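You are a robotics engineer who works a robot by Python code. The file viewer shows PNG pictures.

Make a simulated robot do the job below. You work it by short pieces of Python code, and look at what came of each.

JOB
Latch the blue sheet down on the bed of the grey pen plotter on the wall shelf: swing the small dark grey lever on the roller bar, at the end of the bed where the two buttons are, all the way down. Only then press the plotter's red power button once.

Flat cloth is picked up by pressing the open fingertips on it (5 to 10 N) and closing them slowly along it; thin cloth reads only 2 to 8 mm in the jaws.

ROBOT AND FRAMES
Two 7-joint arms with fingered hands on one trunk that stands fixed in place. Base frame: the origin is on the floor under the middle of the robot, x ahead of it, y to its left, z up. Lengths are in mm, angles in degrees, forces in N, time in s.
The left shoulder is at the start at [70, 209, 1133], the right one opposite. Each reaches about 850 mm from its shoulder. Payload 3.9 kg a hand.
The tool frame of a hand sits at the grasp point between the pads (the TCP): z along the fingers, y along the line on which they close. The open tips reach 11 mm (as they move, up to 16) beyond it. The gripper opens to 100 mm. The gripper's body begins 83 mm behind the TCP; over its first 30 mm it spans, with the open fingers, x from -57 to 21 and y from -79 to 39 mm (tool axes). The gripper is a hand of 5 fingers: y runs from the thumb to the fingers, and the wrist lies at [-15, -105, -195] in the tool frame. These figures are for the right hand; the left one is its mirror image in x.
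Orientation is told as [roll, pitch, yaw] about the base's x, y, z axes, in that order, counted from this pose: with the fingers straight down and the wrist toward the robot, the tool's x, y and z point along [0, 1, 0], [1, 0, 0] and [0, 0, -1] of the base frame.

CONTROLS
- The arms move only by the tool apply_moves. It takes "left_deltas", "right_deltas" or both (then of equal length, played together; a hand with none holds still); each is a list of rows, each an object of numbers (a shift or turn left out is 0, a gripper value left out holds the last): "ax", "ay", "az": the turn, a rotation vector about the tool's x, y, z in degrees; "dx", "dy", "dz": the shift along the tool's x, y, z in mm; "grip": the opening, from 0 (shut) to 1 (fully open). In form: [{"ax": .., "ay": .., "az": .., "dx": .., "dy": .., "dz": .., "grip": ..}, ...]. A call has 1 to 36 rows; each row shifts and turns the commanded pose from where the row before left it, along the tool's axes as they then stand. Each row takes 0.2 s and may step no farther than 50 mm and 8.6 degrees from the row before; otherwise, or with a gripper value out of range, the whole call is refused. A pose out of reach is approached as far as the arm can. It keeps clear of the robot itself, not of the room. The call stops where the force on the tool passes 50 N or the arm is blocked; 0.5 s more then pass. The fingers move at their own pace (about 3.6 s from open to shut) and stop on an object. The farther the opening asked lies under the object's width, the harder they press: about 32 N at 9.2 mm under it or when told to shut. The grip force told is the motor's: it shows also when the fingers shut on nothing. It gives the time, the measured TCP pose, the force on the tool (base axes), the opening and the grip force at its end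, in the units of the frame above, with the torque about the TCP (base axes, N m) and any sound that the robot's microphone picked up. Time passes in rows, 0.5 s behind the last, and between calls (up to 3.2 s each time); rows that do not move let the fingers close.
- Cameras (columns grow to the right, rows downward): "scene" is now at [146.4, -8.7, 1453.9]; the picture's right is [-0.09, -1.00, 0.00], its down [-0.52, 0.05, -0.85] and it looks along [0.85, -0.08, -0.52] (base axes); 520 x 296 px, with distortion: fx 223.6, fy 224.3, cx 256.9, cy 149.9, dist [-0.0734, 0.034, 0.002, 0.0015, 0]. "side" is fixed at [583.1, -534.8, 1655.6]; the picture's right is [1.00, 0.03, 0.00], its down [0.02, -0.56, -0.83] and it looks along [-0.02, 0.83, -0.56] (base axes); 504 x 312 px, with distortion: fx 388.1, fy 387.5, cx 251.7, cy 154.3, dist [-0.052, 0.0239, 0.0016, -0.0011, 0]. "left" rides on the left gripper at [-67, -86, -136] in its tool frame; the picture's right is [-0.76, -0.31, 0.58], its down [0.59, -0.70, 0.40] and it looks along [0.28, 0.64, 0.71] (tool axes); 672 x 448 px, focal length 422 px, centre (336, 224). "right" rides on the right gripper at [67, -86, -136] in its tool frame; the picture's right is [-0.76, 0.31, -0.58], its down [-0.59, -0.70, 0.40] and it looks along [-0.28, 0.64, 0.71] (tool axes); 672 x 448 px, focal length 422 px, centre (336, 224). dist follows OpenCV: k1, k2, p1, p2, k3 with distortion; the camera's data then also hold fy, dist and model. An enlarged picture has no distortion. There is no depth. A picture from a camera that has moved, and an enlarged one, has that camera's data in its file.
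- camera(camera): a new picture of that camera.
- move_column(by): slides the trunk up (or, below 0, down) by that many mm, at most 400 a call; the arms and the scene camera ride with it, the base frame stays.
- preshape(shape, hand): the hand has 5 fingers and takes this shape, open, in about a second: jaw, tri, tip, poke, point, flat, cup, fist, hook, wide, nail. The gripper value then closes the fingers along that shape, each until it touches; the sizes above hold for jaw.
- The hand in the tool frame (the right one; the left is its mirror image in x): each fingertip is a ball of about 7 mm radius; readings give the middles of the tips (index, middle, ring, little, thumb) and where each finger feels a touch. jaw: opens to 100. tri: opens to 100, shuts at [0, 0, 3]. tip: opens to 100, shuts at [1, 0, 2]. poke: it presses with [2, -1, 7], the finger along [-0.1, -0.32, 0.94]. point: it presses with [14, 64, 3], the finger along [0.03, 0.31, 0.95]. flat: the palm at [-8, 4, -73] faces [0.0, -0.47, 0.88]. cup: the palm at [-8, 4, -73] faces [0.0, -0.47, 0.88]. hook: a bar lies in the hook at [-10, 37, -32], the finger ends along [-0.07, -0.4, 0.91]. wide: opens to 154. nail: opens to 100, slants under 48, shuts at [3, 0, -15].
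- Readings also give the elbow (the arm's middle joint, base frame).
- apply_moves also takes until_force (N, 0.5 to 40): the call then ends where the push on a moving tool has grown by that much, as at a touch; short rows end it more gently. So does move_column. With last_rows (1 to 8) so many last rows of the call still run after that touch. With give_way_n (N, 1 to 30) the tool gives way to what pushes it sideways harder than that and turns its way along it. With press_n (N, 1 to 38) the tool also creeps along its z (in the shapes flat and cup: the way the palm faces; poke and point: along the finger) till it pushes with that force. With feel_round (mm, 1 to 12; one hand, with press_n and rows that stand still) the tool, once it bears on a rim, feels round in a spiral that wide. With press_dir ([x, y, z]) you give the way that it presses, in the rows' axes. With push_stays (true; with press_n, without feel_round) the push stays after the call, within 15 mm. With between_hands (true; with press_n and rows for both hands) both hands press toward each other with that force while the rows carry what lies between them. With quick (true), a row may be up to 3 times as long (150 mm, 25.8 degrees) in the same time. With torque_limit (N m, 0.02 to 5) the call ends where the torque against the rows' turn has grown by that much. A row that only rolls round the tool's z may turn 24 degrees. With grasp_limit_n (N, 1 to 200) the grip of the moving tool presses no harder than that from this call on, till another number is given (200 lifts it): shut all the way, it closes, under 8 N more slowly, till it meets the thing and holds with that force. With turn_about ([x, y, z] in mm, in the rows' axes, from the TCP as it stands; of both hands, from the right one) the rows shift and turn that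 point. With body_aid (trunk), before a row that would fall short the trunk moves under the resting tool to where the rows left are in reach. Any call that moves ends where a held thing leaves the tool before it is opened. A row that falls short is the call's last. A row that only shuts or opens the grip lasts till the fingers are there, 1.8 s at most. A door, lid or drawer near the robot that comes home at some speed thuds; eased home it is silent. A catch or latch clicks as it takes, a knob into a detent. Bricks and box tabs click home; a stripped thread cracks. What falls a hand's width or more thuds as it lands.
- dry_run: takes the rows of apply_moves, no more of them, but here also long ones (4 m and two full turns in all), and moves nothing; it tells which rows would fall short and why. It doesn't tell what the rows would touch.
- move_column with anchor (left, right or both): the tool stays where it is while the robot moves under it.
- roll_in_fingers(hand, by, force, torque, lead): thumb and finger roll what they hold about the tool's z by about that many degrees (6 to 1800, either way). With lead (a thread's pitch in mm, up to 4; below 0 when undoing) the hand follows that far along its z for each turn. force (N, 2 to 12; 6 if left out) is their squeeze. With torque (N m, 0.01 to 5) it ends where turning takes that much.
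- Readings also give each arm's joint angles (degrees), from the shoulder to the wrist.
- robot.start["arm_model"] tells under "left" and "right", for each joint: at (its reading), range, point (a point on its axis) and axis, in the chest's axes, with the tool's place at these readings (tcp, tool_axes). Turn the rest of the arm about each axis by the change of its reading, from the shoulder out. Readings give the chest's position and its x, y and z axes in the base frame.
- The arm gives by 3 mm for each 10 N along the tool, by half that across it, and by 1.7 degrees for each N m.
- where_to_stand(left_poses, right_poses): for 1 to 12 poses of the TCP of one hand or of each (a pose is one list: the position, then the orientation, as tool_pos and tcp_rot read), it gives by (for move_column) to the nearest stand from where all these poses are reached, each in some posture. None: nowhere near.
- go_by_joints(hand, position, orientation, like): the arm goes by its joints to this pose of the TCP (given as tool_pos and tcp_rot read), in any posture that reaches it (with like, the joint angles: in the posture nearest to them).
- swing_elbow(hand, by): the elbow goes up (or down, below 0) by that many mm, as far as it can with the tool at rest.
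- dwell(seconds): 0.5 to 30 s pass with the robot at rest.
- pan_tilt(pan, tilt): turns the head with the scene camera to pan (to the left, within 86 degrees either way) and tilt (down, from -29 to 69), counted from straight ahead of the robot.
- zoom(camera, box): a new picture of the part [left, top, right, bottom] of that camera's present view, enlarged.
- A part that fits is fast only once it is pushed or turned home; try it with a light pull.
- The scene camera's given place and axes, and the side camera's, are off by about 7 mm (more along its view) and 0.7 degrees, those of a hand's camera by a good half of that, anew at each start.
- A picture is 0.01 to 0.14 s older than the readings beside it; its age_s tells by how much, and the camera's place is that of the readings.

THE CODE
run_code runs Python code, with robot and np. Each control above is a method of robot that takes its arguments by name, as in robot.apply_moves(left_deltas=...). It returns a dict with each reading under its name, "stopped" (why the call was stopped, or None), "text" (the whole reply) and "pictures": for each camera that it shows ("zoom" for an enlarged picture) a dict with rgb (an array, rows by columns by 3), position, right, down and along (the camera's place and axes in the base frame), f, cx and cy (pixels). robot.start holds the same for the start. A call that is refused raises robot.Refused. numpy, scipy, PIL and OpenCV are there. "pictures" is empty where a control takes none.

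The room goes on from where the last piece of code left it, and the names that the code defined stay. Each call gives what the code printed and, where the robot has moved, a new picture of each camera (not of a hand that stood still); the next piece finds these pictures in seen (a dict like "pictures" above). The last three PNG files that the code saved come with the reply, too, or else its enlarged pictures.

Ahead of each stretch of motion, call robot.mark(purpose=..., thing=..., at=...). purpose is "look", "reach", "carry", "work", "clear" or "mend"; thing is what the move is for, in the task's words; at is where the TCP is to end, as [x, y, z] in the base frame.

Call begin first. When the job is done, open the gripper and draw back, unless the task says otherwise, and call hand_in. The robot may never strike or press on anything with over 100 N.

Request:
begin()

```text
The code runs in /workdir/runs/start0.
t: 0.0
left_tool_pos: [377.1, 210.4, 1399.6]
left_tcp_rot: [0.0, 0.0, 2.6]
left_ft_force: [-0.2, -0.1, -0.7]
left_moment: [-0.04, 0.03, -0.01]
left_grip_width: 99.5
left_gripper_force: 0.2
left_shape: jaw
left_fingertips: [[-6.5, 54.7, -0.5], [11.4, 56.7, 3.4], [28.0, 57.9, 0.9], [43.5, 54.2, -20.6], [0.6, -57.9, 2.9]]
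left_joint angles: [169.6, 45.7, 71.4, 84.3, -12.7, -135.7, 90.2]
left_elbow: [120.3, 394.8, 1350.9]
right_tool_pos: [415.6, -119.6, 1381.2]
right_tcp_rot: [-0.1, 0.0, 2.5]
right_ft_force: [-0.2, 0.3, -0.1]
right_moment: [-0.02, 0.01, -0.03]
right_grip_width: 99.8
right_gripper_force: 0.0
right_shape: jaw
right_fingertips: [[5.6, 54.7, 0.3], [-11.3, 56.9, 4.0], [-28.0, 56.8, 0.6], [-43.5, 52.8, -21.4], [0.2, -57.5, 2.9]]
right_joint angles: [164.0, 35.6, 72.3, 82.7, -18.9, -120.7, 84.1]
right_elbow: [148.0, -352.7, 1373.5]
trunk travel left (down, up): [-774.0, 66.0]
chest position: [-0.6, 0.2, 1132.4]
chest axes: [[1.0, 0.0, 0.0], [0.0, 1.0, 0.0], [0.0, 0.0, 1.0]]
head pan, tilt: [-5.2, 31.5]
at 0 s; pictures: scene, right, left, side
```

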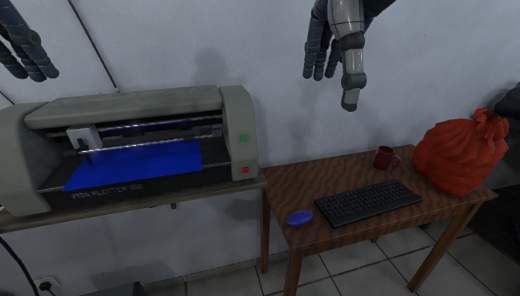

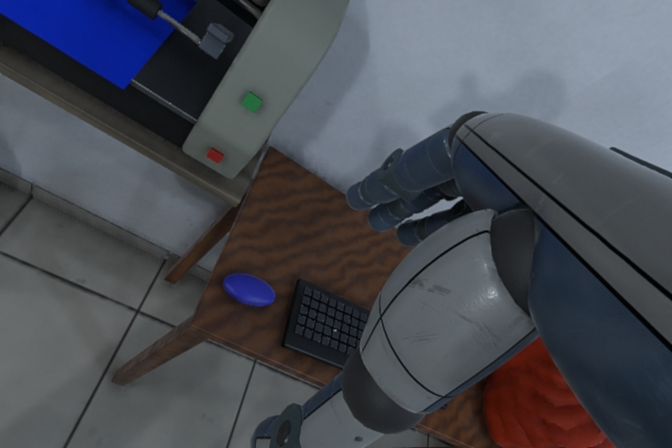

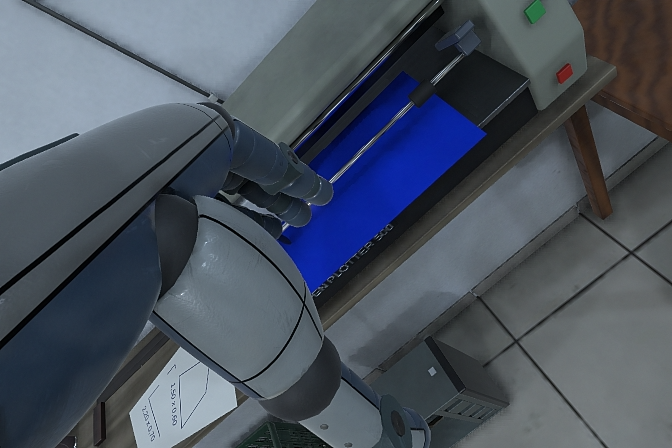

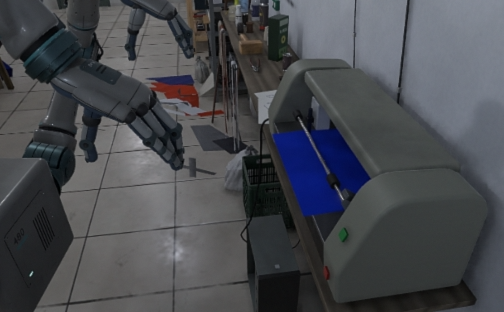

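```python
from PIL import Image
import cv2
print(robot.start.keys())
for k,p in robot.start['pictures'].items():
    print(k,{a:(b if a!='rgb' else b.shape) for a,b in p.items()})
Z={}
Z['s']=robot.zoom(camera='scene',box=[180,100,270,190])['pictures']['zoom']
Z['r']=robot.zoom(camera='right',box=[160,0,280,80])['pictures']['zoom']
Z['l']=robot.zoom(camera='left',box=[400,0,520,100])['pictures']['zoom']
for k,p in Z.items():
    print(k,{a:(b if a!='rgb' else b.shape) for a,b in p.items()})
```

```text
dict_keys(['stopped', 'text', 't', 'left_tool_pos', 'left_tcp_rot', 'left_ft_force', 'left_moment', 'left_grip_width', 'left_gripper_force', 'left_shape', 'left_fingertips', 'left_joint angles', 'left_elbow', 'right_tool_pos', 'right_tcp_rot', 'right_ft_force', 'right_moment', 'right_grip_width', 'right_gripper_force', 'right_shape', 'right_fingertips', 'right_joint angles', 'right_elbow', 'trunk travel left (down, up)', 'chest position', 'chest axes', 'head pan, tilt', 'pictures', 'arm_model'])
scene {'position': array([ 146.4,   -8.7, 1453.9]), 'right': array([-0.0901, -0.9959,  0.    ]), 'down': array([-0.5211,  0.0471, -0.8522]), 'along': array([ 0.8487, -0.0768, -0.5232]), 'f': 223.6, 'cx': 256.9, 'cy': 149.9, 'fy': 224.3, 'dist': array([-0.0734,  0.034 ,  0.002 ,  0.0015,  0.    ]), 'model': 'radial', 'age_s': 0.029, 'rgb': (296, 520, 3)}
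right {'position': array([ 328.1,  -55.1, 1517.7]), 'right': array([ 0.3381, -0.7435,  0.577 ]), 'down': array([-0.6769, -0.6181, -0.3997]), 'along': array([ 0.6538, -0.2554, -0.7122]), 'f': 421.7, 'cx': 336.0, 'cy': 224.0, 'age_s': 0.029, 'rgb': (448, 672, 3)}
left {'position': array([ 295.4,  140. , 1534.6]), 'right': array([-0.2716, -0.7701, -0.5772]), 'down': array([-0.7277,  0.5569, -0.4005]), 'along': array([ 0.6298,  0.3112, -0.7116]), 'f': 421.7, 'cx': 336.0, 'cy': 224.0, 'age_s': 0.03, 'rgb': (448, 672, 3)}
side {'position': array([ 583.1, -534.8, 1655.6]), 'right': array([0.9996, 0.0284, 0.    ]), 'down': array([ 0.0158, -0.555 , -0.8317]), 'along': array([-0.0236,  0.8313, -0.5553]), 'f': 388.1, 'cx': 251.7, 'cy': 154.3, 'fy': 387.5, 'dist': array([-0.052 ,  0.0239,  0.0016, -0.0011,  0.    ]), 'model': 'radial', 'age_s': 0.051, 'rgb': (312, 504, 3)}
s {'position': array([ 146.4,   -8.7, 1453.9]), 'right': array([-0.0901, -0.9959,  0.    ]), 'down': array([-0.5211,  0.0471, -0.8522]), 'along': array([ 0.8487, -0.0768, -0.5232]), 'f': 726.9, 'cx': 365.4, 'cy': 164.1, 'age_s': 0.029, 'rgb': (295, 520, 3)}
r {'position': array([ 328.1,  -55.1, 1517.7]), 'right': array([ 0.3381, -0.7435,  0.577 ]), 'down': array([-0.6769, -0.6181, -0.3997]), 'along': array([ 0.6538, -0.2554, -0.7122]), 'f': 2361.4, 'cx': 985.6, 'cy': 1254.4, 'age_s': 0.029, 'rgb': (448, 672, 3)}
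l {'position': array([ 295.4,  140. , 1534.6]), 'right': array([-0.2716, -0.7701, -0.5772]), 'down': array([-0.7277,  0.5569, -0.4005]), 'along': array([ 0.6298,  0.3112, -0.7116]), 'f': 1889.1, 'cx': -219.5, 'cy': 1003.5, 'age_s': 0.03, 'rgb': (448, 672, 3)}
at 0 s; pictures: 002_zoom.png, 003_zoom.png, 004_zoom.png
```

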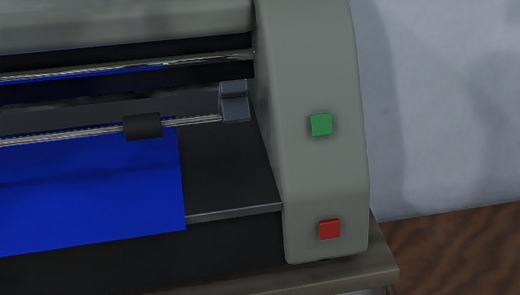

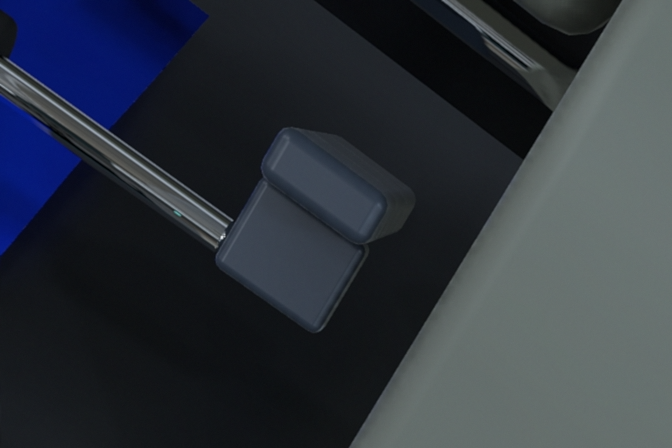

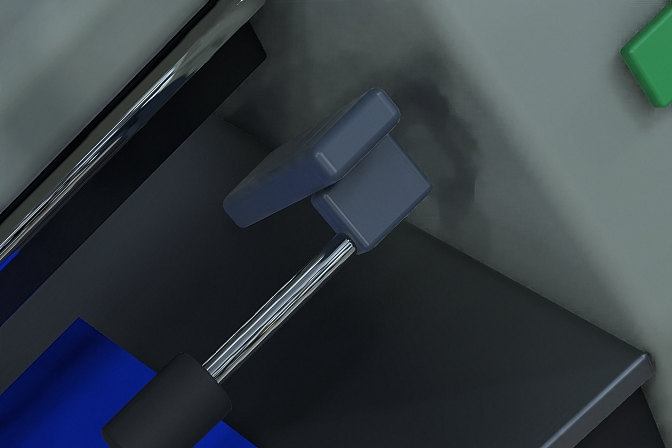

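```python
Z['side']=robot.zoom(camera='side',box=[290,160,410,300])['pictures']['zoom']
Z['s2']=robot.zoom(camera='scene',box=[200,115,240,145])['pictures']['zoom']
Z['l2']=robot.zoom(camera='left',box=[400,0,640,160])['pictures']['zoom']
```

```text
at 0 s; pictures: 005_zoom.png, 006_zoom.png, 007_zoom.png
```

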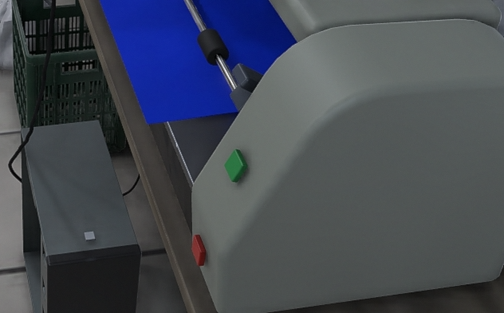

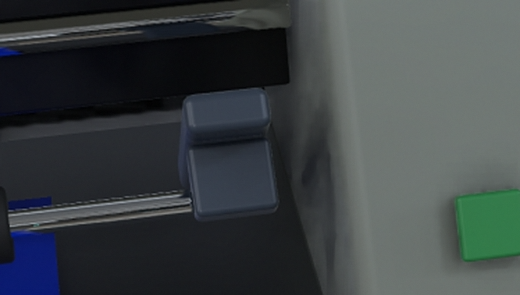

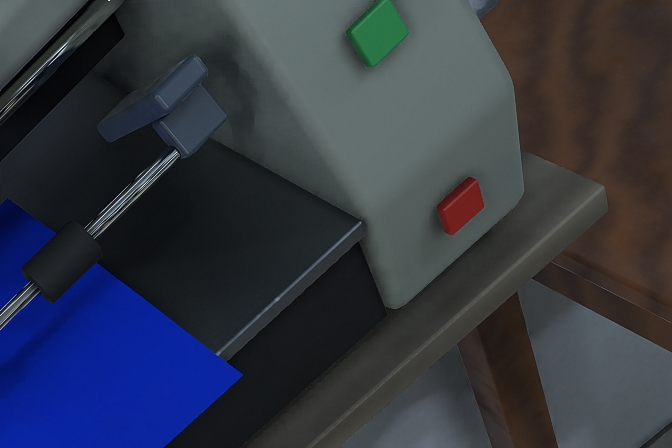

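```python
def ray(p,u,v):
    if 'dist' in p:
        K=np.array([[p['f'],0,p['cx']],[0,p['fy'],p['cy']],[0,0,1]])
        x,y=cv2.undistortPoints(np.array([[[u,v]]],float),K,np.array(p['dist']))[0,0]
    else:
        x=(u-p['cx'])/p['f'];y=(v-p['cy'])/p['f']
    d=np.array(p['along'])+x*np.array(p['right'])+y*np.array(p['down'])
    return np.array(p['position'],float),d/np.linalg.norm(d)
def tri(obs):
    A=np.zeros((3,3));b=np.zeros(3);rs=[]
    for p,u,v in obs:
        o,d=ray(p,u,v);M=np.eye(3)-np.outer(d,d);A+=M;b+=M@o;rs.append((o,M))
    X=np.linalg.solve(A,b)
    return X.round(1),[round(float(np.linalg.norm(M@(X-o))),1) for o,M in rs]
def proj(p,X):
    q=np.array(X,float)-p['position'];x=q@p['right']/(q@p['along']);y=q@p['down']/(q@p['along'])
    if 'dist' in p:
        k1,k2,p1,p2,k3=p['dist'];r2=x*x+y*y;s=1+k1*r2+k2*r2*r2
        x,y=x*s+2*p1*x*y+p2*(r2+2*x*x),y*s+p1*(r2+2*y*y)+2*p2*x*y
        return np.array([p['cx']+p['f']*x,p['cy']+p['fy']*y])
    return np.array([p['cx']+p['f']*x,p['cy']+p['f']*y])
Z['r2']=robot.zoom(camera='right',box=[110,10,350,190])['pictures']['zoom']
Z['side2']=robot.zoom(camera='side',box=[320,170,380,215])['pictures']['zoom']
Z['s3']=robot.zoom(camera='scene',box=[0,70,280,240])['pictures']['zoom']
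print('tip',tri([(Z['r'],325,185),(Z['l'],357,132),(Z['s2'],226,112)]))
print('green',tri([(Z['s'],321,125),(Z['l2'],378,31),(Z['side'],233,165)]))
print('red',tri([(Z['s'],330,229),(Z['l2'],463,207),(Z['side'],197,250)]))
```

```text
tip (array([ 739.1,   53.4, 1181.3]), [6.5, 4.2, 6.1])
green (array([ 733. ,  -24.2, 1139.6]), [4.2, 4.0, 1.7])
red (array([ 713. ,  -28.4, 1036.4]), [4.0, 4.0, 2.6])
at 0 s; pictures: 008_zoom.png, 009_zoom.png, 010_zoom.png
```

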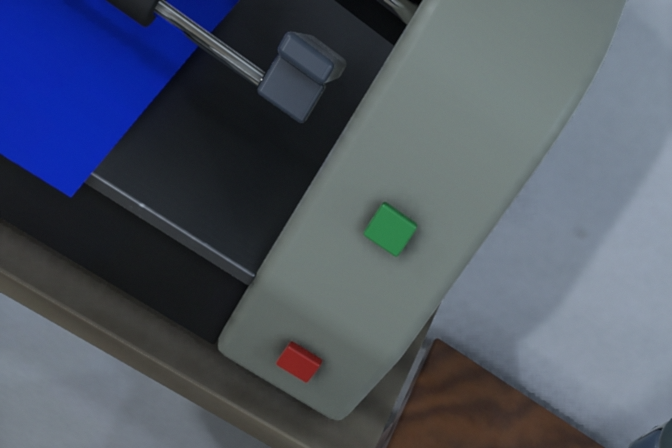

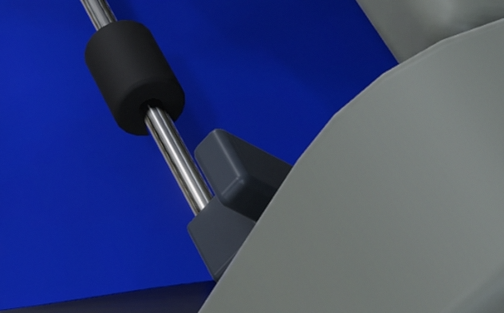

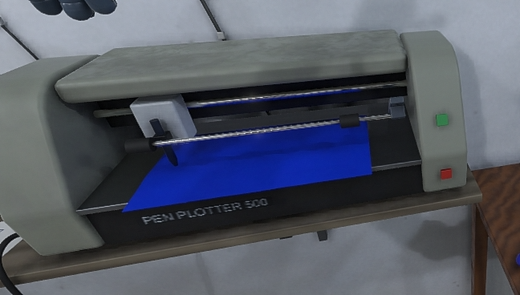

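```python
from scipy.optimize import least_squares
from scipy.spatial.transform import Rotation as Rot
camof={'s':'scene','s2':'scene','s3':'scene','r':'right','r2':'right','l':'left','l2':'left','side':'side','side2':'side'}
OBS={
'green':[('s',321,125),('l2',379,31),('side',233,165),('r2',390,229)],
'red':[('s',330,229.5),('l2',464,208),('side',196,250),('r2',298,364)],
'sheetFR':[('s',186,230),('l2',242,375),('side',148,123),('r2',72,196)],
'sheetRR':[('r',207,16),('l',79,318),('s2',52,197)],
'tip':[('r',325,185),('l',360,133),('s2',226,112),('side2',218,165)],
'barend':[('r',226,238),('l',347,243),('s2',191,201)],
'blockFL':[('r',218,260),('l',364,251),('s2',197,220),('side2',189,226)],
'blockFR':[('r',319,331),('l',431,187),('s2',277,211)],
'rollerR':[('side2',151,112),('r2',152,5),('l',203,382)],
}
def corr(p,c):
    R=Rot.from_rotvec(np.radians(c[3:])).as_matrix()
    B=np.array([p['right'],p['down'],p['along']]).T
    q=dict(p);B2=B@R
    q['position']=p['position']+B@c[:3];q['right'],q['down'],q['along']=B2.T
    return q
cams=['scene','side','left','right']
def BA(OBS,skip=('rollerR',),fixed={}):
    names=[n for n in OBS if n not in skip]
    X0=np.concatenate([np.zeros(24)]+[tri([(Z[k],u,v) for k,u,v in OBS[n]])[0] if n not in fixed else fixed[n] for n in names])
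    def res(x):
        r=[]
        C={c:x[6*i:6*i+6] for i,c in enumerate(cams)}
        for c in cams:
            s=np.array([3.5,3.5,6,.4,.4,.4])*(1 if c in('scene','side') else .55)
            r+=list(C[c]/s)
        for j,n in enumerate(names):
            X=x[24+3*j:27+3*j]
            if n in fixed: r+=list((X-fixed[n])/1.0)
            for k,u,v in OBS[n]:
                o,d=ray(corr(Z[k],C[camof[k]]),u,v)
                e=(X-o)-d*((X-o)@d);r+=list(e/0.7)
        return np.array(r)
    s=least_squares(res,X0)
    C={c:s.x[6*i:6*i+6] for i,c in enumerate(cams)}
    P={n:s.x[24+3*j:27+3*j] for j,n in enumerate(names)}
    return C,P,s
C,P,s=BA(OBS)
for c in C:print(c,C[c].round(2))
ZC={k:corr(Z[k],C[camof[k]]) for k in Z}
for n in OBS:print(n,tri([(ZC[k],u,v) for k,u,v in OBS[n]]))
Z['l3']=robot.zoom(camera='left',box=[425,10,505,70])['pictures']['zoom']
Z['sh']=robot.zoom(camera='scene',box=[280,30,400,120])['pictures']['zoom']
Z['sideh']=robot.zoom(camera='side',box=[60,90,220,190])['pictures']['zoom']
camof.update(l3='left',sh='scene',sideh='side')
```

```text
scene [ 2.01 -4.18  5.74  0.21 -0.12  0.14]
side [-0.5  -1.57  1.52  0.11 -0.13 -0.08]
left [-2.08  0.55  2.45 -0.01 -0.2  -0.09]
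right [-0.02  2.83  1.32 -0.3   0.04 -0.01]
green (array([ 731.7,  -22.2, 1144.4]), [0.1, 0.1, 0.3, 0.3])
red (array([ 711.3,  -26.2, 1042.2]), [0.4, 0.3, 0.1, 0.2])
sheetFR (array([ 676.5,   99.3, 1077. ]), [0.5, 0.5, 0.1, 0.2])
sheetRR (array([ 885.8,  135.8, 1081.4]), [0.3, 0.4, 0.6])
tip (array([ 745. ,   53. , 1178.6]), [0.4, 0.7, 0.5, 0.3])
barend (array([ 748.5,   67.1, 1147.7]), [0.4, 0.4, 0.5])
blockFL (array([ 743.6,   65.2, 1145.1]), [0.4, 0.4, 0.7, 0.3])
blockFR (array([ 749.7,   41.5, 1143.5]), [0.4, 0.4, 0.5])
rollerR (array([ 740.9,  120.8, 1144.9]), [1.1, 1.5, 1.4])
at 0 s; pictures: 011_zoom.png, 012_zoom.png, 013_zoom.png
```

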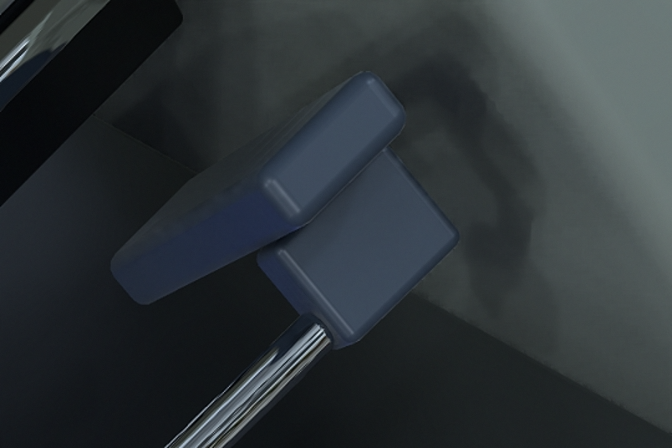

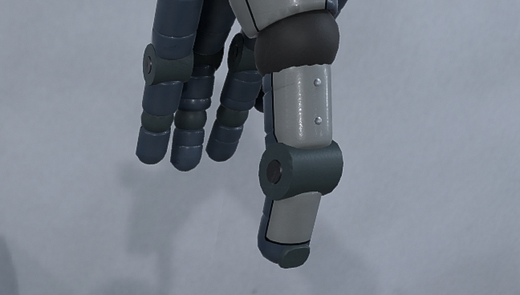

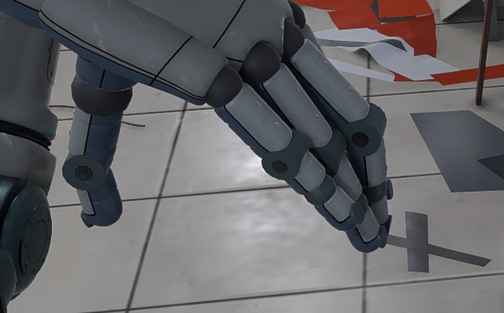

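```python
ZC={k:corr(Z[k],C[camof[k]]) for k in Z}
def hit(p,u,v,n,X0):
    o,d=ray(p,u,v);n=np.array(n,float);return o+d*((np.array(X0)-o)@n)/(d@n)
print('bar pts',[hit(ZC['s3'],u,v,[0,0,1],[0,0,1145]).round(1) for u,v in[(152,143),(250,131),(340,121),(388,116)]])
print('bed edge',[hit(ZC['s3'],u,v,[0,0,1],[0,0,1078]).round(1) for u,v in[(78,211),(126,205),(373,170),(421,163)]])
print('bed edge l2',[hit(ZC['l2'],u,v,[0,0,1],[0,0,1078]).round(1) for u,v in[(218,355),(361,222)]])
print('bed edge r2',[hit(ZC['r2'],u,v,[0,0,1],[0,0,1078]).round(1) for u,v in[(93,174),(255,276)]])
a=np.radians(9.5);U=np.array([np.cos(a),np.sin(a),0]);V=np.array([-np.sin(a),np.cos(a),0]);W=np.array([0,0,1.])
O=np.array([745.,53,0])
def loc(X):X=np.array(X)-O;return np.array([X@U,X@V,X[2]]).round(1)
def glo(u,v,z):return O+u*U+v*V+z*W
for n in P:print(n,loc(P[n]))
print('paddle left side')
for u,v in[(110,262),(143,306),(260,177),(301,227),(255,255),(278,245),(356,339),(338,349)]:print((u,v),loc(hit(ZC['l3'],u,v,V,glo(0,12.5,0))))
print('tip corners')
for ob in[[('r',285,127),('l3',262,177),('s2',184,96),('side2',216,128)],[('r',261,172),('l3',301,225),('s2',188,142),('side2',193,152)],[('r',390,198),('l3',369,69),('s2',264,88),('side2',246,177)],[('r',365,246),('l3',409,117),('s2',270,134),('side2',221,204)]]:
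    X,e=tri([(ZC[k],u,v) for k,u,v in ob]);print(loc(X),e)
X,e=tri([(ZC['s'],281,205),(ZC['l2'],362,222)]);print('bed/wall',loc(X),e)
X,e=tri([(ZC['s2'],289,82),(ZC['l'],266,59)]);print('rail/wall',loc(X),e)
Z['s4']=robot.zoom(camera='scene',box=[170,80,270,140])['pictures']['zoom']
Z['side3']=robot.zoom(camera='side',box=[280,60,500,260])['pictures']['zoom']
Z['l4']=robot.zoom(camera='left',box=[200,0,560,260])['pictures']['zoom']
camof.update(l4='left',s4='scene',side3='side')
ZC={k:corr(Z[k],C[camof[k]]) for k in Z}
```

```text
bar pts [array([ 698.1,  434.3, 1145. ]), array([ 722.8,  295.5, 1145. ]), array([ 744. ,  153.6, 1145. ]), array([ 754.9,   72.3, 1145. ])]
bed edge [array([ 623.3,  521.6, 1078. ]), array([ 630.9,  459.7, 1078. ]), array([ 687. ,   99.2, 1078. ]), array([ 700.2,   17.8, 1078. ])]
bed edge l2 [array([ 694.8,  101.6, 1078. ]), array([ 709.9,   17.9, 1078. ])]
bed edge r2 [array([ 694.3,  101.3, 1078. ]), array([ 709.8,   16.5, 1078. ])]
green [ -25.5  -72.  1144.4]
red [ -46.3  -72.6 1042.2]
sheetFR [ -60.   57. 1077.]
sheetRR [ 152.5   58.4 1081.4]
tip [   0.    -0.  1178.6]
barend [   5.8   13.3 1147.7]
blockFL [6.0000e-01 1.2200e+01 1.1451e+03]
blockFR [   2.7  -12.1 1143.5]
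paddle left side
(110, 262) [  90.8   12.5 1121.7]
(143, 306) [  86.8   12.5 1111.4]
(260, 177) [-7.0000e-01  1.2500e+01  1.1854e+03]
(301, 227) [  -6.5   12.5 1176.9]
(255, 255) [  18.2   12.5 1158.6]
(278, 245) [   6.4   12.5 1166.6]
(356, 339) [  -5.1   12.5 1149.9]
(338, 349) [   4.4   12.5 1142.5]
tip corners
[   2.8   11.5 1182.9] [0.6, 0.6, 1.1, 0.6]
[  -2.4   11.8 1173.2] [0.4, 1.0, 1.4, 0.5]
[   3.5  -11.5 1183.1] [0.3, 0.8, 0.5, 0.2]
[  -2.   -11.6 1173.1] [0.8, 0.6, 1.7, 0.8]
bed/wall [ -37.9  -30.  1073.6] [0.9, 0.9]
rail/wall [ 111.4  -28.  1135.2] [1.0, 1.0]
at 0 s; pictures: 014_zoom.png, 015_zoom.png, 016_zoom.png
```

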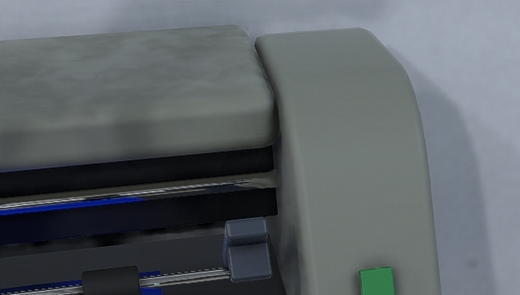

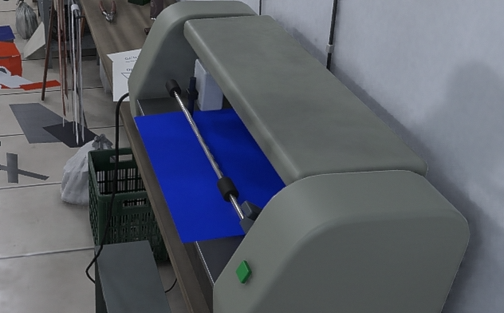

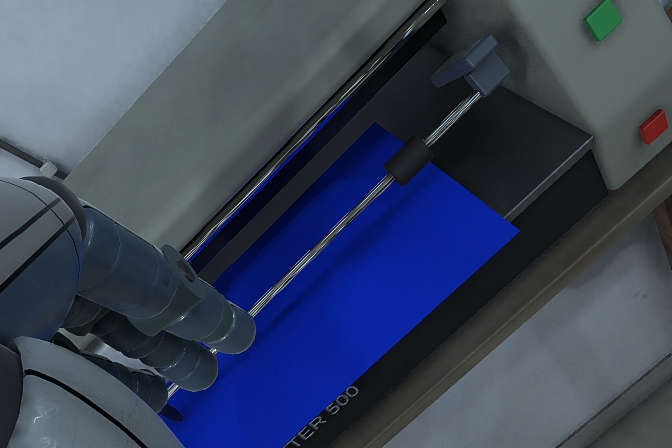

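```python
print('rear top edge (r)',[loc(hit(ZC['r'],u,v,V,glo(0,vv,0))) for u,v,vv in[(335,134,12),(416,196,-12),(405,226,-12)]])
X,e=tri([(ZC['r'],334,134),(ZC['l3'],111,262)]);print('rear top left',loc(X),e)
print('cover at wall',[loc(hit(ZC['s4'],u,v,V,glo(0,-29,0))) for u,v in[(274,138),(272,100),(245,28),(276,181)]])
print('housing profile (side3, inner wall)',[loc(hit(ZC['side3'],u,v,V,glo(0,-31,0))) for u,v in[(213,283),(272,198),(300,178),(325,172),(420,174)]])
X,e=tri([(ZC['s'],399,268),(ZC['l2'],605,186)]);print('shelf corner',loc(X),e)
X,e=tri([(ZC['s'],288,263),(ZC['l2'],392,309),(ZC['r2'],219,350)]);print('housing bottom left',loc(X),e)
Z['rb']=robot.zoom(camera='right',box=[170,125,260,185])['pictures']['zoom']
Z['lb']=robot.zoom(camera='left',box=[520,45,610,105])['pictures']['zoom']
Z['sideb']=robot.zoom(camera='side',box=[290,245,370,300])['pictures']['zoom']
camof.update(lb='left',rb='right',sideb='side')
ZC={k:corr(Z[k],C[camof[k]]) for k in Z}
print(robot.start['arm_model']['left'])
```

```text
rear top edge (r) [array([  91.4,   12. , 1121.5]), array([  66.9,  -12. , 1139.8]), array([  88.3,  -12. , 1114.3])]
rear top left [  91.4   12.2 1121.3] [0.1, 0.1]
cover at wall [array([  88.9,  -29. , 1200.7]), array([  79.6,  -29. , 1229.6]), array([ 246.8,  -29. , 1231.8]), array([ 102.2,  -29. , 1165. ])]
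housing profile (side3, inner wall) [array([ -42.2,  -31. , 1083.7]), array([  15.6,  -31. , 1218. ]), array([  45.2,  -31. , 1244.5]), array([  74.7,  -31. , 1250.2]), array([ 198.3,  -31. , 1235.2])]
shelf corner [ -47.8 -141.8  981.7] [0.6, 0.6]
housing bottom left [-29.8 -33.1 996.6] [0.7, 0.8, 1.5]
{'at': [169.6, 45.73, 71.44, 84.25, -12.71, -135.71, 90.15], 'range': [[-66.0, 170.0], [-23.0, 147.0], [-147.0, 147.0], [2.0, 144.0], [-164.0, 164.0], [-164.0, 164.0], [-172.0, 172.0]], 'point': [[70.0, 139.5, 0.0], [70.0, 208.7, 0.0], [80.9, 270.6, 59.3], [119.2, 395.4, 215.9], [169.7, 355.3, 307.3], [271.9, 220.9, 462.1], [305.0, 222.4, 418.2]], 'axis': [[0.0, -1.0, 0.0], [-0.9836, 0.0, 0.1805], [-0.126, -0.7161, -0.6866], [0.8912, 0.2222, -0.3954], [-0.4461, 0.5866, -0.6759], [-0.9915, -0.0426, -0.1226], [-0.6019, -0.0268, 0.7981]], 'slides': [False, False, False, False, False, False, False], 'tcp': [377.9, 210.6, 267.2], 'tool_axes': [[-0.0452, 0.999, -0.0006], [0.999, 0.0452, 0.0009], [0.0009, -0.0006, -1.0]]}
at 0 s; pictures: 017_zoom.png, 018_zoom.png, 019_zoom.png
```

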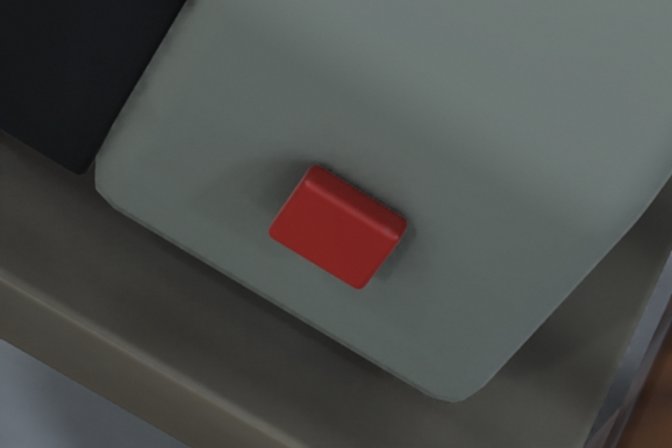

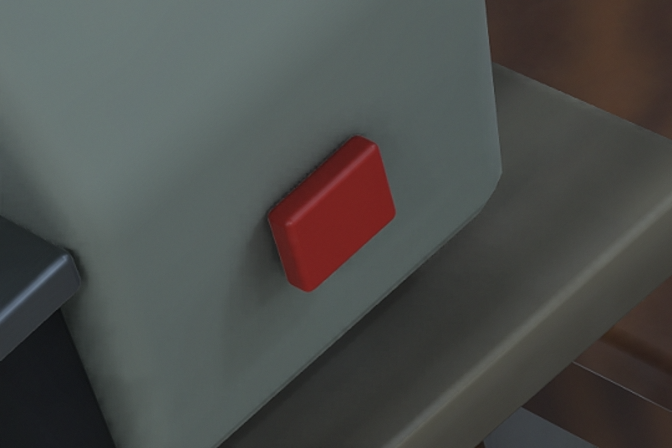

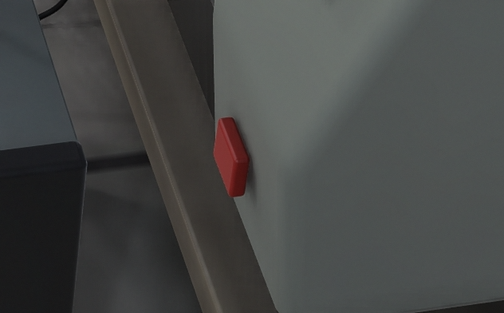

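```python
cs=[]
for ob in[[('rb',306,180),('lb',286,224),('sideb',219,119)],[('rb',397,238),('lb',374,146),('sideb',235,163)],[('rb',270,233),('lb',307,291),('sideb',214,151)],[('rb',360,289),('lb',395,213),('sideb',230,196)]]:
    X,e=tri([(ZC[k],u,v) for k,u,v in ob]);print(loc(X),e);cs.append(X)
RED=np.mean(cs,0);print(RED,loc(RED))
R0=np.array([[0,1,0],[1,0,0],[0,0,-1.]]).T
def Rof(rpy):return Rot.from_euler('xyz',rpy,degrees=True).as_matrix()@R0
def rpyof(R):return Rot.from_matrix(R@R0.T).as_euler('xyz',degrees=True)
print(Rof(robot.start['left_tcp_rot']).round(3))
def rows_from(p,R,poses):
    rows=[]
    for q,S in poses:
        d=R.T@(q-p);w=Rot.from_matrix(R.T@S).as_rotvec(degrees=True)
        rows.append(dict(dx=float(d[0]),dy=float(d[1]),dz=float(d[2]),ax=float(w[0]),ay=float(w[1]),az=float(w[2])))
        p,R=q,S
    return rows
TIP=np.array([-14,62,-3.7])
Rl=Rof([0,-8,0]);Rb=Rof([0,-40,-5])
print(Rl@[0,.31,.95],Rb@[0,.31,.95])
poses=[(glo(15,0,1215)-Rl@TIP,Rl),(glo(-5,0,1125)-Rl@TIP,Rl),(glo(-70,0,1160)-Rl@TIP,Rl),(glo(-80,-72,1042)-Rb@TIP,Rb),(glo(-48,-72,1042)-Rb@TIP,Rb)]
p0=np.array(robot.start['left_tool_pos']);Rs=Rof(robot.start['left_tcp_rot'])
print(robot.dry_run(left_deltas=rows_from(p0,Rs,poses))['text'])
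print(robot.where_to_stand(left_poses=[list(q)+list(rpyof(S)) for q,S in poses])['text'])
```

```text
[ -46.1  -63.  1050.9] [0.1, 0.1, 0.0]
[ -45.8  -81.9 1050.3] [0.1, 0.1, 0.1]
[ -46.3  -62.9 1033. ] [0.5, 0.1, 0.5]
[ -46.1  -81.9 1032.4] [0.3, 0.1, 0.4]
[ 711.5   -26.05 1041.65] [ -46.1  -72.4 1041.6]
[[-0.045  0.999  0.   ]
 [ 0.999  0.045  0.   ]
 [ 0.     0.    -1.   ]]
[ 0.43919755  0.         -0.897611  ] [ 0.84489465 -0.0739187  -0.52847806]
every row is in reach
left fingertips at the last pose, as now bent (base frame): [[708.0, -18.0, 1035.0], [714.0, -1.0, 1034.0], [714.0, 16.0, 1037.0], [698.0, 32.0, 1051.0], [625.0, -4.0, 960.0]]
by: 0.0
at 0 s; pictures: scene, side
```

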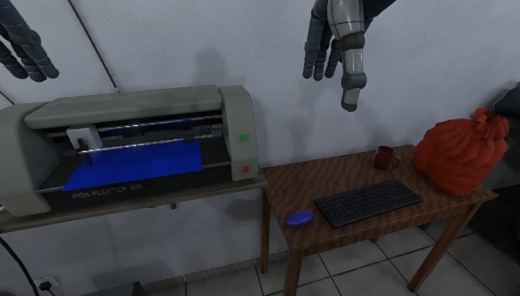

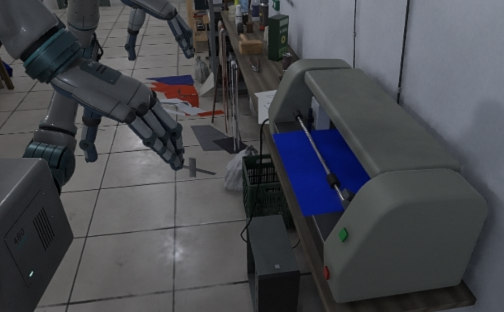

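```python
Rl=Rof([0,-8,3])
robot.mark(purpose='reach',thing='small dark grey lever on the roller bar',at=[float(x) for x in (glo(18,0,1205)-Rl@TIP)])
r=robot.preshape(shape='point',hand='left');print(r['text'])
robot.zoom(camera='side',box=[110,0,220,75]);
```

```text
t: 1.6
left_tool_pos: [376.9, 210.4, 1399.6]
left_tcp_rot: [0.0, -0.1, 2.6]
left_ft_force: [-0.2, -0.4, 0.4]
left_moment: [-0.01, 0.02, 0.0]
left_grip_width: 0.0
left_gripper_force: 0.2
left_shape: point
left_fingertips: [[-14.6, 63.2, -4.0], [10.2, -17.6, -41.5], [22.6, -19.7, -41.2], [34.2, -18.0, -47.2], [-18.1, 30.9, -23.9]]
left_joint angles: [169.6, 45.7, 71.4, 84.3, -12.7, -135.7, 90.2]
left_elbow: [120.3, 394.8, 1350.9]
right_tool_pos: [415.4, -119.6, 1381.2]
right_tcp_rot: [-0.1, 0.0, 2.5]
right_ft_force: [-0.5, 0.1, -0.8]
right_moment: [-0.01, 0.0, 0.0]
right_grip_width: 99.8
right_gripper_force: 0.0
right_shape: jaw
right_fingertips: [[5.6, 54.7, 0.3], [-11.3, 56.9, 4.0], [-28.0, 56.8, 0.6], [-43.5, 52.8, -21.4], [0.2, -57.5, 2.9]]
right_joint angles: [164.0, 35.6, 72.3, 82.7, -18.9, -120.7, 84.1]
right_elbow: [148.0, -352.7, 1373.5]
trunk travel left (down, up): [-774.0, 66.0]
chest position: [-0.7, 0.2, 1132.4]
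chest axes: [[1.0, 0.0, 0.0001], [0.0, 1.0, 0.0], [-0.0001, 0.0, 1.0]]
head pan, tilt: [-5.2, 31.5]
at 2 s; pictures: scene, left, side, 024_zoom.png
```

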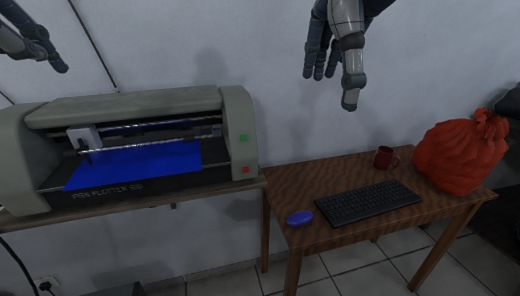

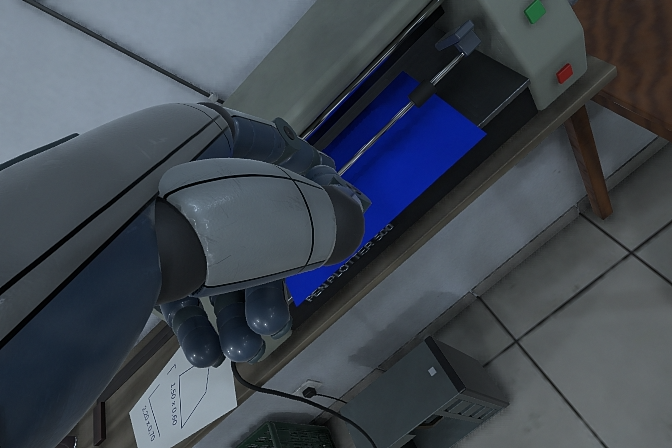

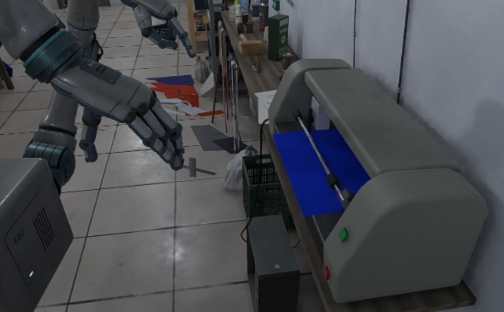

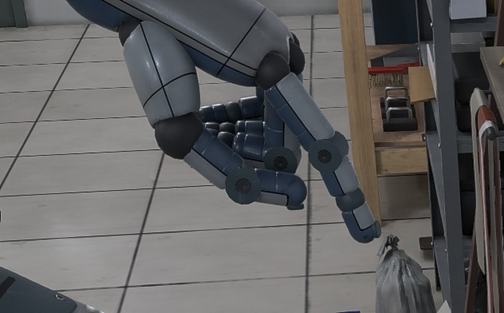

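```python
TIP=np.array([-14.6,63.2,-4.0])
cmd_p=np.array(r['left_tool_pos']);cmd_R=Rof(r['left_tcp_rot'])
def bez(pts,t):
    pts=[np.array(p,float) for p in pts]
    while len(pts)>1:pts=[(1-t)*a+t*b for a,b in zip(pts,pts[1:])]
    return pts[0]
def slerp(Ra,Rb,t):return Ra@Rot.from_rotvec(t*Rot.from_matrix(Ra.T@Rb).as_rotvec()).as_matrix()
def curve(ctrl,Rend,n):
    t0=cmd_p+cmd_R@TIP;out=[]
    for i in range(1,n+1):
        s=i/n;t=.5*s+.5*(3*s*s-2*s**3)
        S=slerp(cmd_R,Rend,t);out.append((bez([t0]+ctrl,t)-S@TIP,S))
    return out
def tipof(r):return np.array(r['left_tool_pos'])+Rof(r['left_tcp_rot'])@np.array(r['left_fingertips'][0])
def show(r):
    print('\n'.join(l for l in r['text'].split('\n') if not l.startswith(('right_','chest axes','head'))));print('tip local',loc(tipof(r)))
Rl=Rof([0,-8,3])
poses=curve([glo(0,0,1290),glo(22,0,1200)],Rl,14)
rows=rows_from(cmd_p,cmd_R,poses)
print([round(float(np.linalg.norm([x['dx'],x['dy'],x['dz']]))) for x in rows])
d=robot.dry_run(left_deltas=rows);print(d['text'])
if 'every row is in reach' in d['text']:
    robot.mark(purpose='reach',thing='small dark grey lever on the roller bar',at=[float(x) for x in poses[-1][0]])
    r=robot.apply_moves(left_deltas=rows);show(r);cmd_p,cmd_R=poses[-1]
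    Z['a']=robot.zoom(camera='side',box=[305,150,385,215])['pictures']['zoom']
    Z['b']=robot.zoom(camera='scene',box=[190,100,250,150])['pictures']['zoom']
    Z['c']=robot.zoom(camera='left',box=[280,100,480,280])['pictures']['zoom']
```

```text
[30, 38, 43, 45, 45, 43, 39, 35, 30, 25, 20, 15, 12, 9]
every row is in reach
left fingertips at the last pose, as now bent (base frame): [[767.0, 57.0, 1200.0], [681.0, 77.0, 1226.0], [678.0, 90.0, 1226.0], [679.0, 102.0, 1231.0], [733.0, 52.0, 1215.0]]
t: 4.8
left_tool_pos: [705.3, 67.3, 1185.7]
left_tcp_rot: [0.2, -7.9, 2.7]
left_ft_force: [0.6, 0.7, -0.2]
left_moment: [-0.02, -0.01, 0.03]
left_grip_width: 93.3
left_gripper_force: 0.0
left_shape: point
left_fingertips: [[-14.0, 61.8, -4.1], [10.0, -18.6, -44.5], [22.3, -22.2, -50.4], [34.2, -19.9, -54.0], [-16.5, 29.6, -23.8]]
left_joint angles: [121.2, 18.8, 78.5, 60.8, -71.0, -84.6, 70.8]
left_elbow: [312.4, 273.3, 1273.7]
left joints allow a turn about the tool's z of: [60.0, -50.0]
trunk travel left (down, up): [-774.0, 66.0]
chest position: [-0.6, 0.4, 1132.5]
tip local [ 2.1800e+01 -4.0000e-01  1.1982e+03]
at 5 s; pictures: scene, left, side, 028_zoom.png, 029_zoom.png, 030_zoom.png
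```

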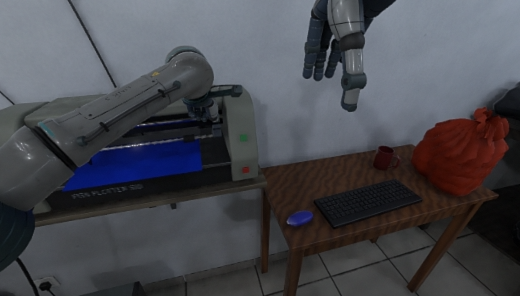

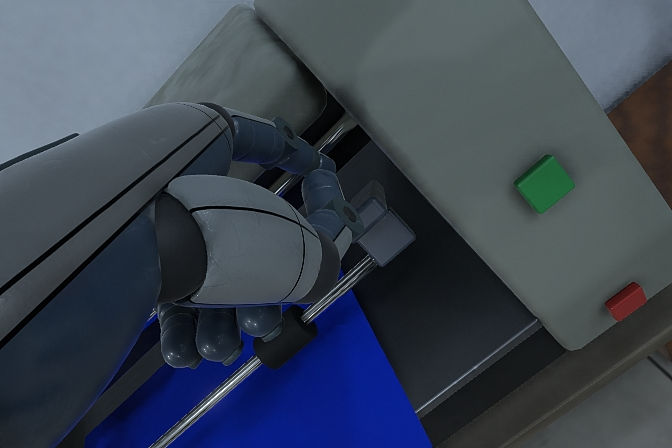

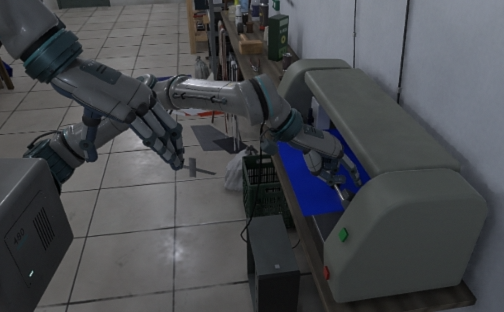

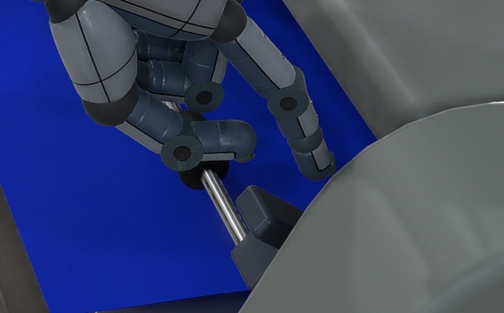

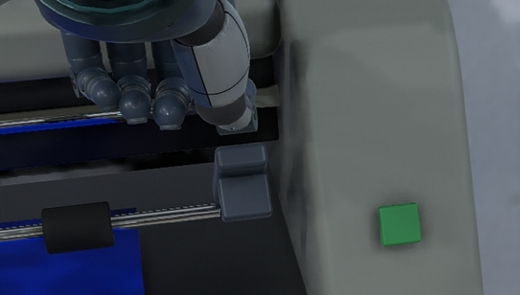

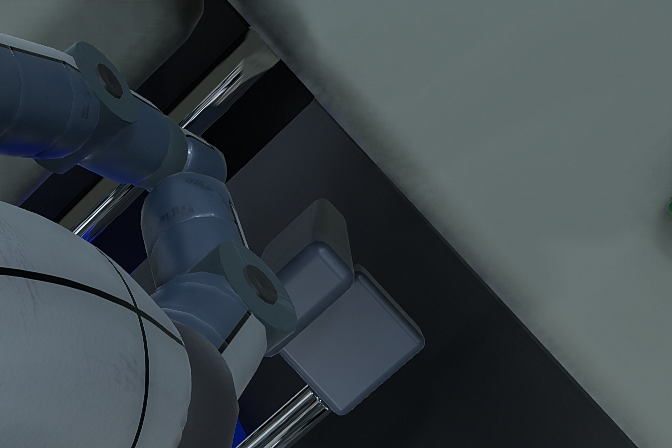

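```python
camof.update(a='side',b='scene',c='left',d='left')
Z['d']=robot.zoom(camera='left',box=[402,145,672,325])['pictures']['zoom']
ZC={k:corr(Z[k],C[camof[k]]) for k in Z}
T=tipof(r)
for k in 'abc':print(k,'finger',proj(ZC[k],T).round(),'levertip',proj(ZC[k],P['tip']).round(),'FL',proj(ZC[k],P['blockFL']).round(),'FR',proj(ZC[k],P['blockFR']).round())
print('d green',proj(ZC['d'],P['green']).round(),'red',proj(ZC['d'],RED).round(),[proj(ZC['d'],c).round() for c in cs])
```

```text
a finger [311. 168.] levertip [252. 210.] FL [233. 253.] FR [256. 295.]
b finger [234. 103.] levertip [242. 157.] FL [224. 220.] FR [272. 215.]
c finger [190. 195.] levertip [287. 311.] FL [336. 426.] FR [423. 348.]
d green [361. 107.] red [570. 405.] [array([525., 417.]), array([599., 362.]), array([542., 446.]), array([614., 394.])]
at 5 s; pictures: 032_zoom.png
```

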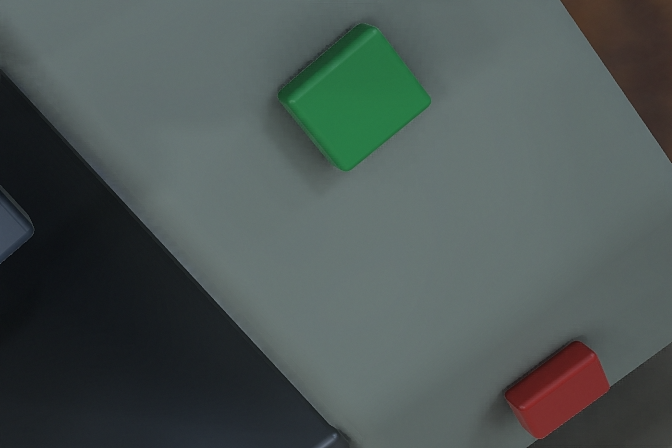

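```python
OBS['green'].append(('d',359,102))
OBS['blockFL'].append(('c',338,414));OBS['blockFR'].append(('c',423,343))
OBS['blockFL']+=[('b',222,220),('a',232,253)];OBS['blockFR'].append(('b',270,215))
OBS['r0']=[('rb',306,180),('lb',286,224),('sideb',219,119),('d',521,408)]
OBS['r1']=[('rb',397,238),('lb',374,146),('sideb',235,163),('d',593,353)]
OBS['r2']=[('rb',270,233),('lb',307,291),('sideb',214,151),('d',539,438)]
OBS['r3']=[('rb',360,289),('lb',395,213),('sideb',230,196),('d',609,388)]
C,P,s=BA(OBS);ZC={k:corr(Z[k],C[camof[k]]) for k in Z}
for c in C:print(c,C[c].round(2))
for n in P:print(n,loc(P[n]),tri([(ZC[k],u,v) for k,u,v in OBS[n]])[1])
sh=loc(P['tip'])-np.array([0,0,1178.6]);print('shift',sh)
assert np.abs(sh).max()<4
H=np.array([86+sh[0],1118+sh[2]]);c0=np.array([18.8+sh[0],1181.2+sh[2]])
rad=np.linalg.norm(c0-H);a0=np.degrees(np.arctan2(c0[1]-H[1],H[0]-c0[0]))
def arc(a):return glo(H[0]-rad*np.cos(np.radians(a)),sh[1],H[1]+rad*np.sin(np.radians(a)))
TIP=np.array([-14,62,-4.])
t0=cmd_p+cmd_R@TIP
pts=[t0+(arc(a0)-t0)*k/4 for k in(1,2,3,4)]+[arc(a) for a in np.linspace(a0,a0-42,15)[1:]]
poses=[(p-Rl@TIP,Rl) for p in pts]
robot.mark(purpose='work',thing='small dark grey lever on the roller bar',at=[float(x) for x in (arc(a0-36)-Rl@TIP)])
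r=robot.apply_moves(left_deltas=rows_from(cmd_p,cmd_R,poses),until_force=12);show(r)
Z['e']=robot.zoom(camera='scene',box=[190,110,250,160])['pictures']['zoom']
Z['f']=robot.zoom(camera='left',box=[230,130,480,380])['pictures']['zoom']
Z['g']=robot.zoom(camera='side',box=[305,160,385,225])['pictures']['zoom']
```

```text
scene [ 2.52 -4.12  5.84  0.17 -0.14  0.16]
side [ 0.14 -1.64 -1.32  0.05 -0.02  0.02]
left [-2.32  1.1   1.87 -0.   -0.27 -0.13]
right [ 0.06  2.73  1.92 -0.28  0.07  0.  ]
green [ -22.8  -72.6 1142.4] [0.2, 0.2, 0.3, 0.5, 0.2]
red [ -43.6  -73.2 1039.6] [0.5, 0.3, 0.1, 0.3]
sheetFR [ -57.2   57.  1074.4] [0.4, 0.3, 0.2, 0.1]
sheetRR [ 157.5   58.6 1078.3] [0.3, 0.5, 0.7]
tip [ 3.1000e+00 -4.0000e-01  1.1766e+03] [0.4, 0.7, 0.4, 0.3]
barend [   9.    13.1 1145.6] [0.4, 0.4, 0.5]
blockFL [   3.8   12.1 1143. ] [0.4, 0.3, 0.8, 0.3, 0.6, 0.7, 0.3]
blockFR [   5.1  -12.1 1141.9] [0.5, 0.5, 0.6, 0.2, 0.6]
r0 [ -43.4  -63.7 1048.3] [0.1, 0.1, 0.1, 0.0]
r1 [ -43.1  -82.5 1047.7] [0.1, 0.0, 0.3, 0.3]
r2 [ -43.8  -63.5 1030.4] [0.3, 0.2, 0.5, 0.2]
r3 [ -43.5  -82.6 1029.8] [0.1, 0.2, 0.3, 0.3]
shift [ 3.1 -0.4 -2. ]
t: 8.9
left_tool_pos: [681.3, 61.6, 1107.6]
left_tcp_rot: [0.0, -8.2, 2.7]
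left_ft_force: [-0.5, -0.5, 2.8]
left_moment: [-0.01, -0.19, -0.03]
left_grip_width: 0.1
left_gripper_force: 0.1
left_shape: point
left_fingertips: [[-13.9, 63.6, -4.6], [10.0, -18.6, -44.5], [22.3, -22.2, -50.4], [34.2, -19.9, -54.0], [-16.5, 29.6, -23.8]]
left_touch: [[-13.7, 62.4, 0.7], -, -, -, -]
left_joint angles: [118.5, 26.2, 74.6, 78.7, -80.1, -79.0, 81.9]
left_elbow: [309.6, 311.0, 1253.6]
left joints allow a turn about the tool's z of: [90.0, -70.0]
trunk travel left (down, up): [-774.0, 66.0]
chest position: [-1.2, -0.1, 1131.9]
tip local [  -1.2   -2.2 1121.2]
at 9 s; pictures: scene, left, side, 034_zoom.png, 035_zoom.png, 036_zoom.png
```

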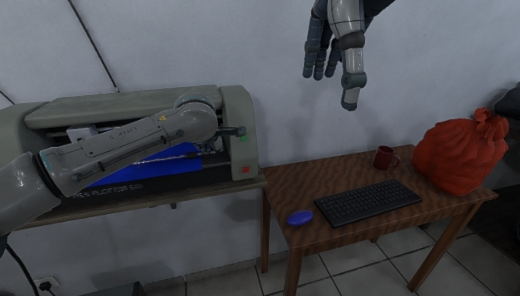

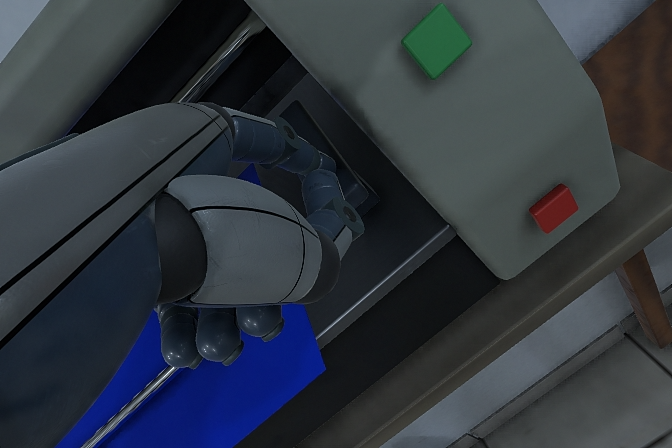

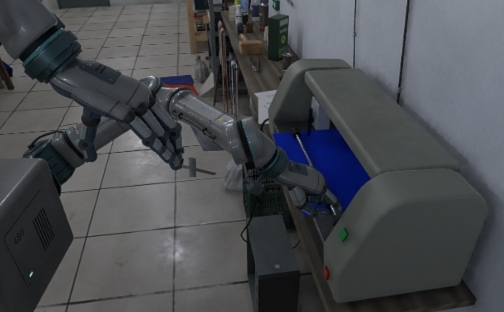

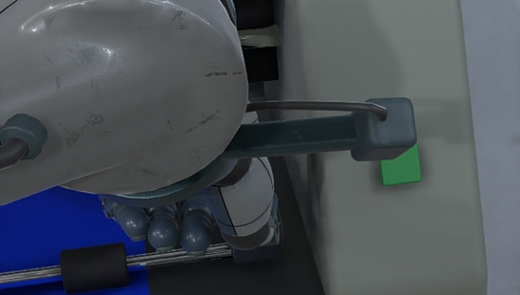

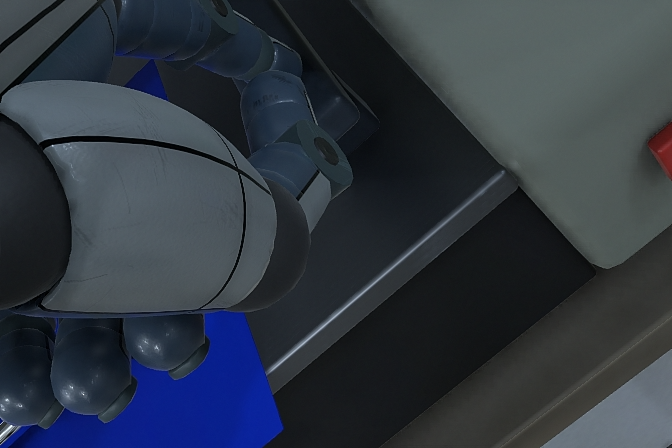

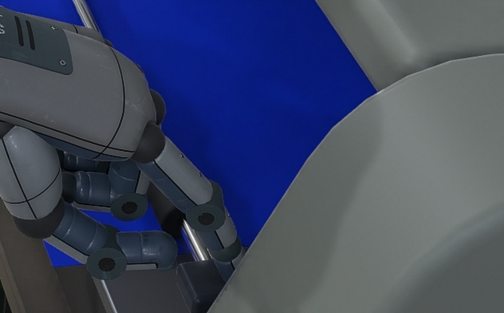

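```python
print(r['stopped']);cmd_p,cmd_R=poses[-1]
camof.update(e='scene',f='left',g='side',h='left')
Z['h']=robot.zoom(camera='left',box=[240,85,450,225])['pictures']['zoom']
ZC={k:corr(Z[k],C[camof[k]]) for k in Z}
def save(p,name,g=.55):Image.fromarray((255*(p['rgb']/255.)**g).astype('uint8')).save(name)
save(Z['h'],'h.png');save(Z['g'],'g.png');save(Z['e'],'e.png')
print('bar end',loc(hit(ZC['g'],203,259,V,glo(0,12.5,0))),loc(hit(ZC['e'],232,249,V,glo(0,12.5,0))))
X,e=tri([(ZC['g'],203,259),(ZC['e'],232,249)]);print(loc(X),e)
print('roller span',[loc(hit(ZC['b'],u,v,U,glo(10,0,0))) for u,v in[(75,205),(78,250)]])
o,d=ray(ZC['b'],75,205);o2,d2=ray(ZC['b'],78,250);print('roller dia',np.linalg.norm(d-d2)*np.linalg.norm(glo(10,85,1145)-o))
```

```text
None
bar end [  -5.3   12.5 1113.1] [  12.    12.5 1085.3]
[  -5.1   16.3 1101.9] [6.2, 6.2]
roller span [array([  10. ,   82.3, 1157.9]), array([  10. ,   84.9, 1132.8])]
roller dia 22.367352796843612
at 9 s; pictures: h.png, g.png, e.png
```

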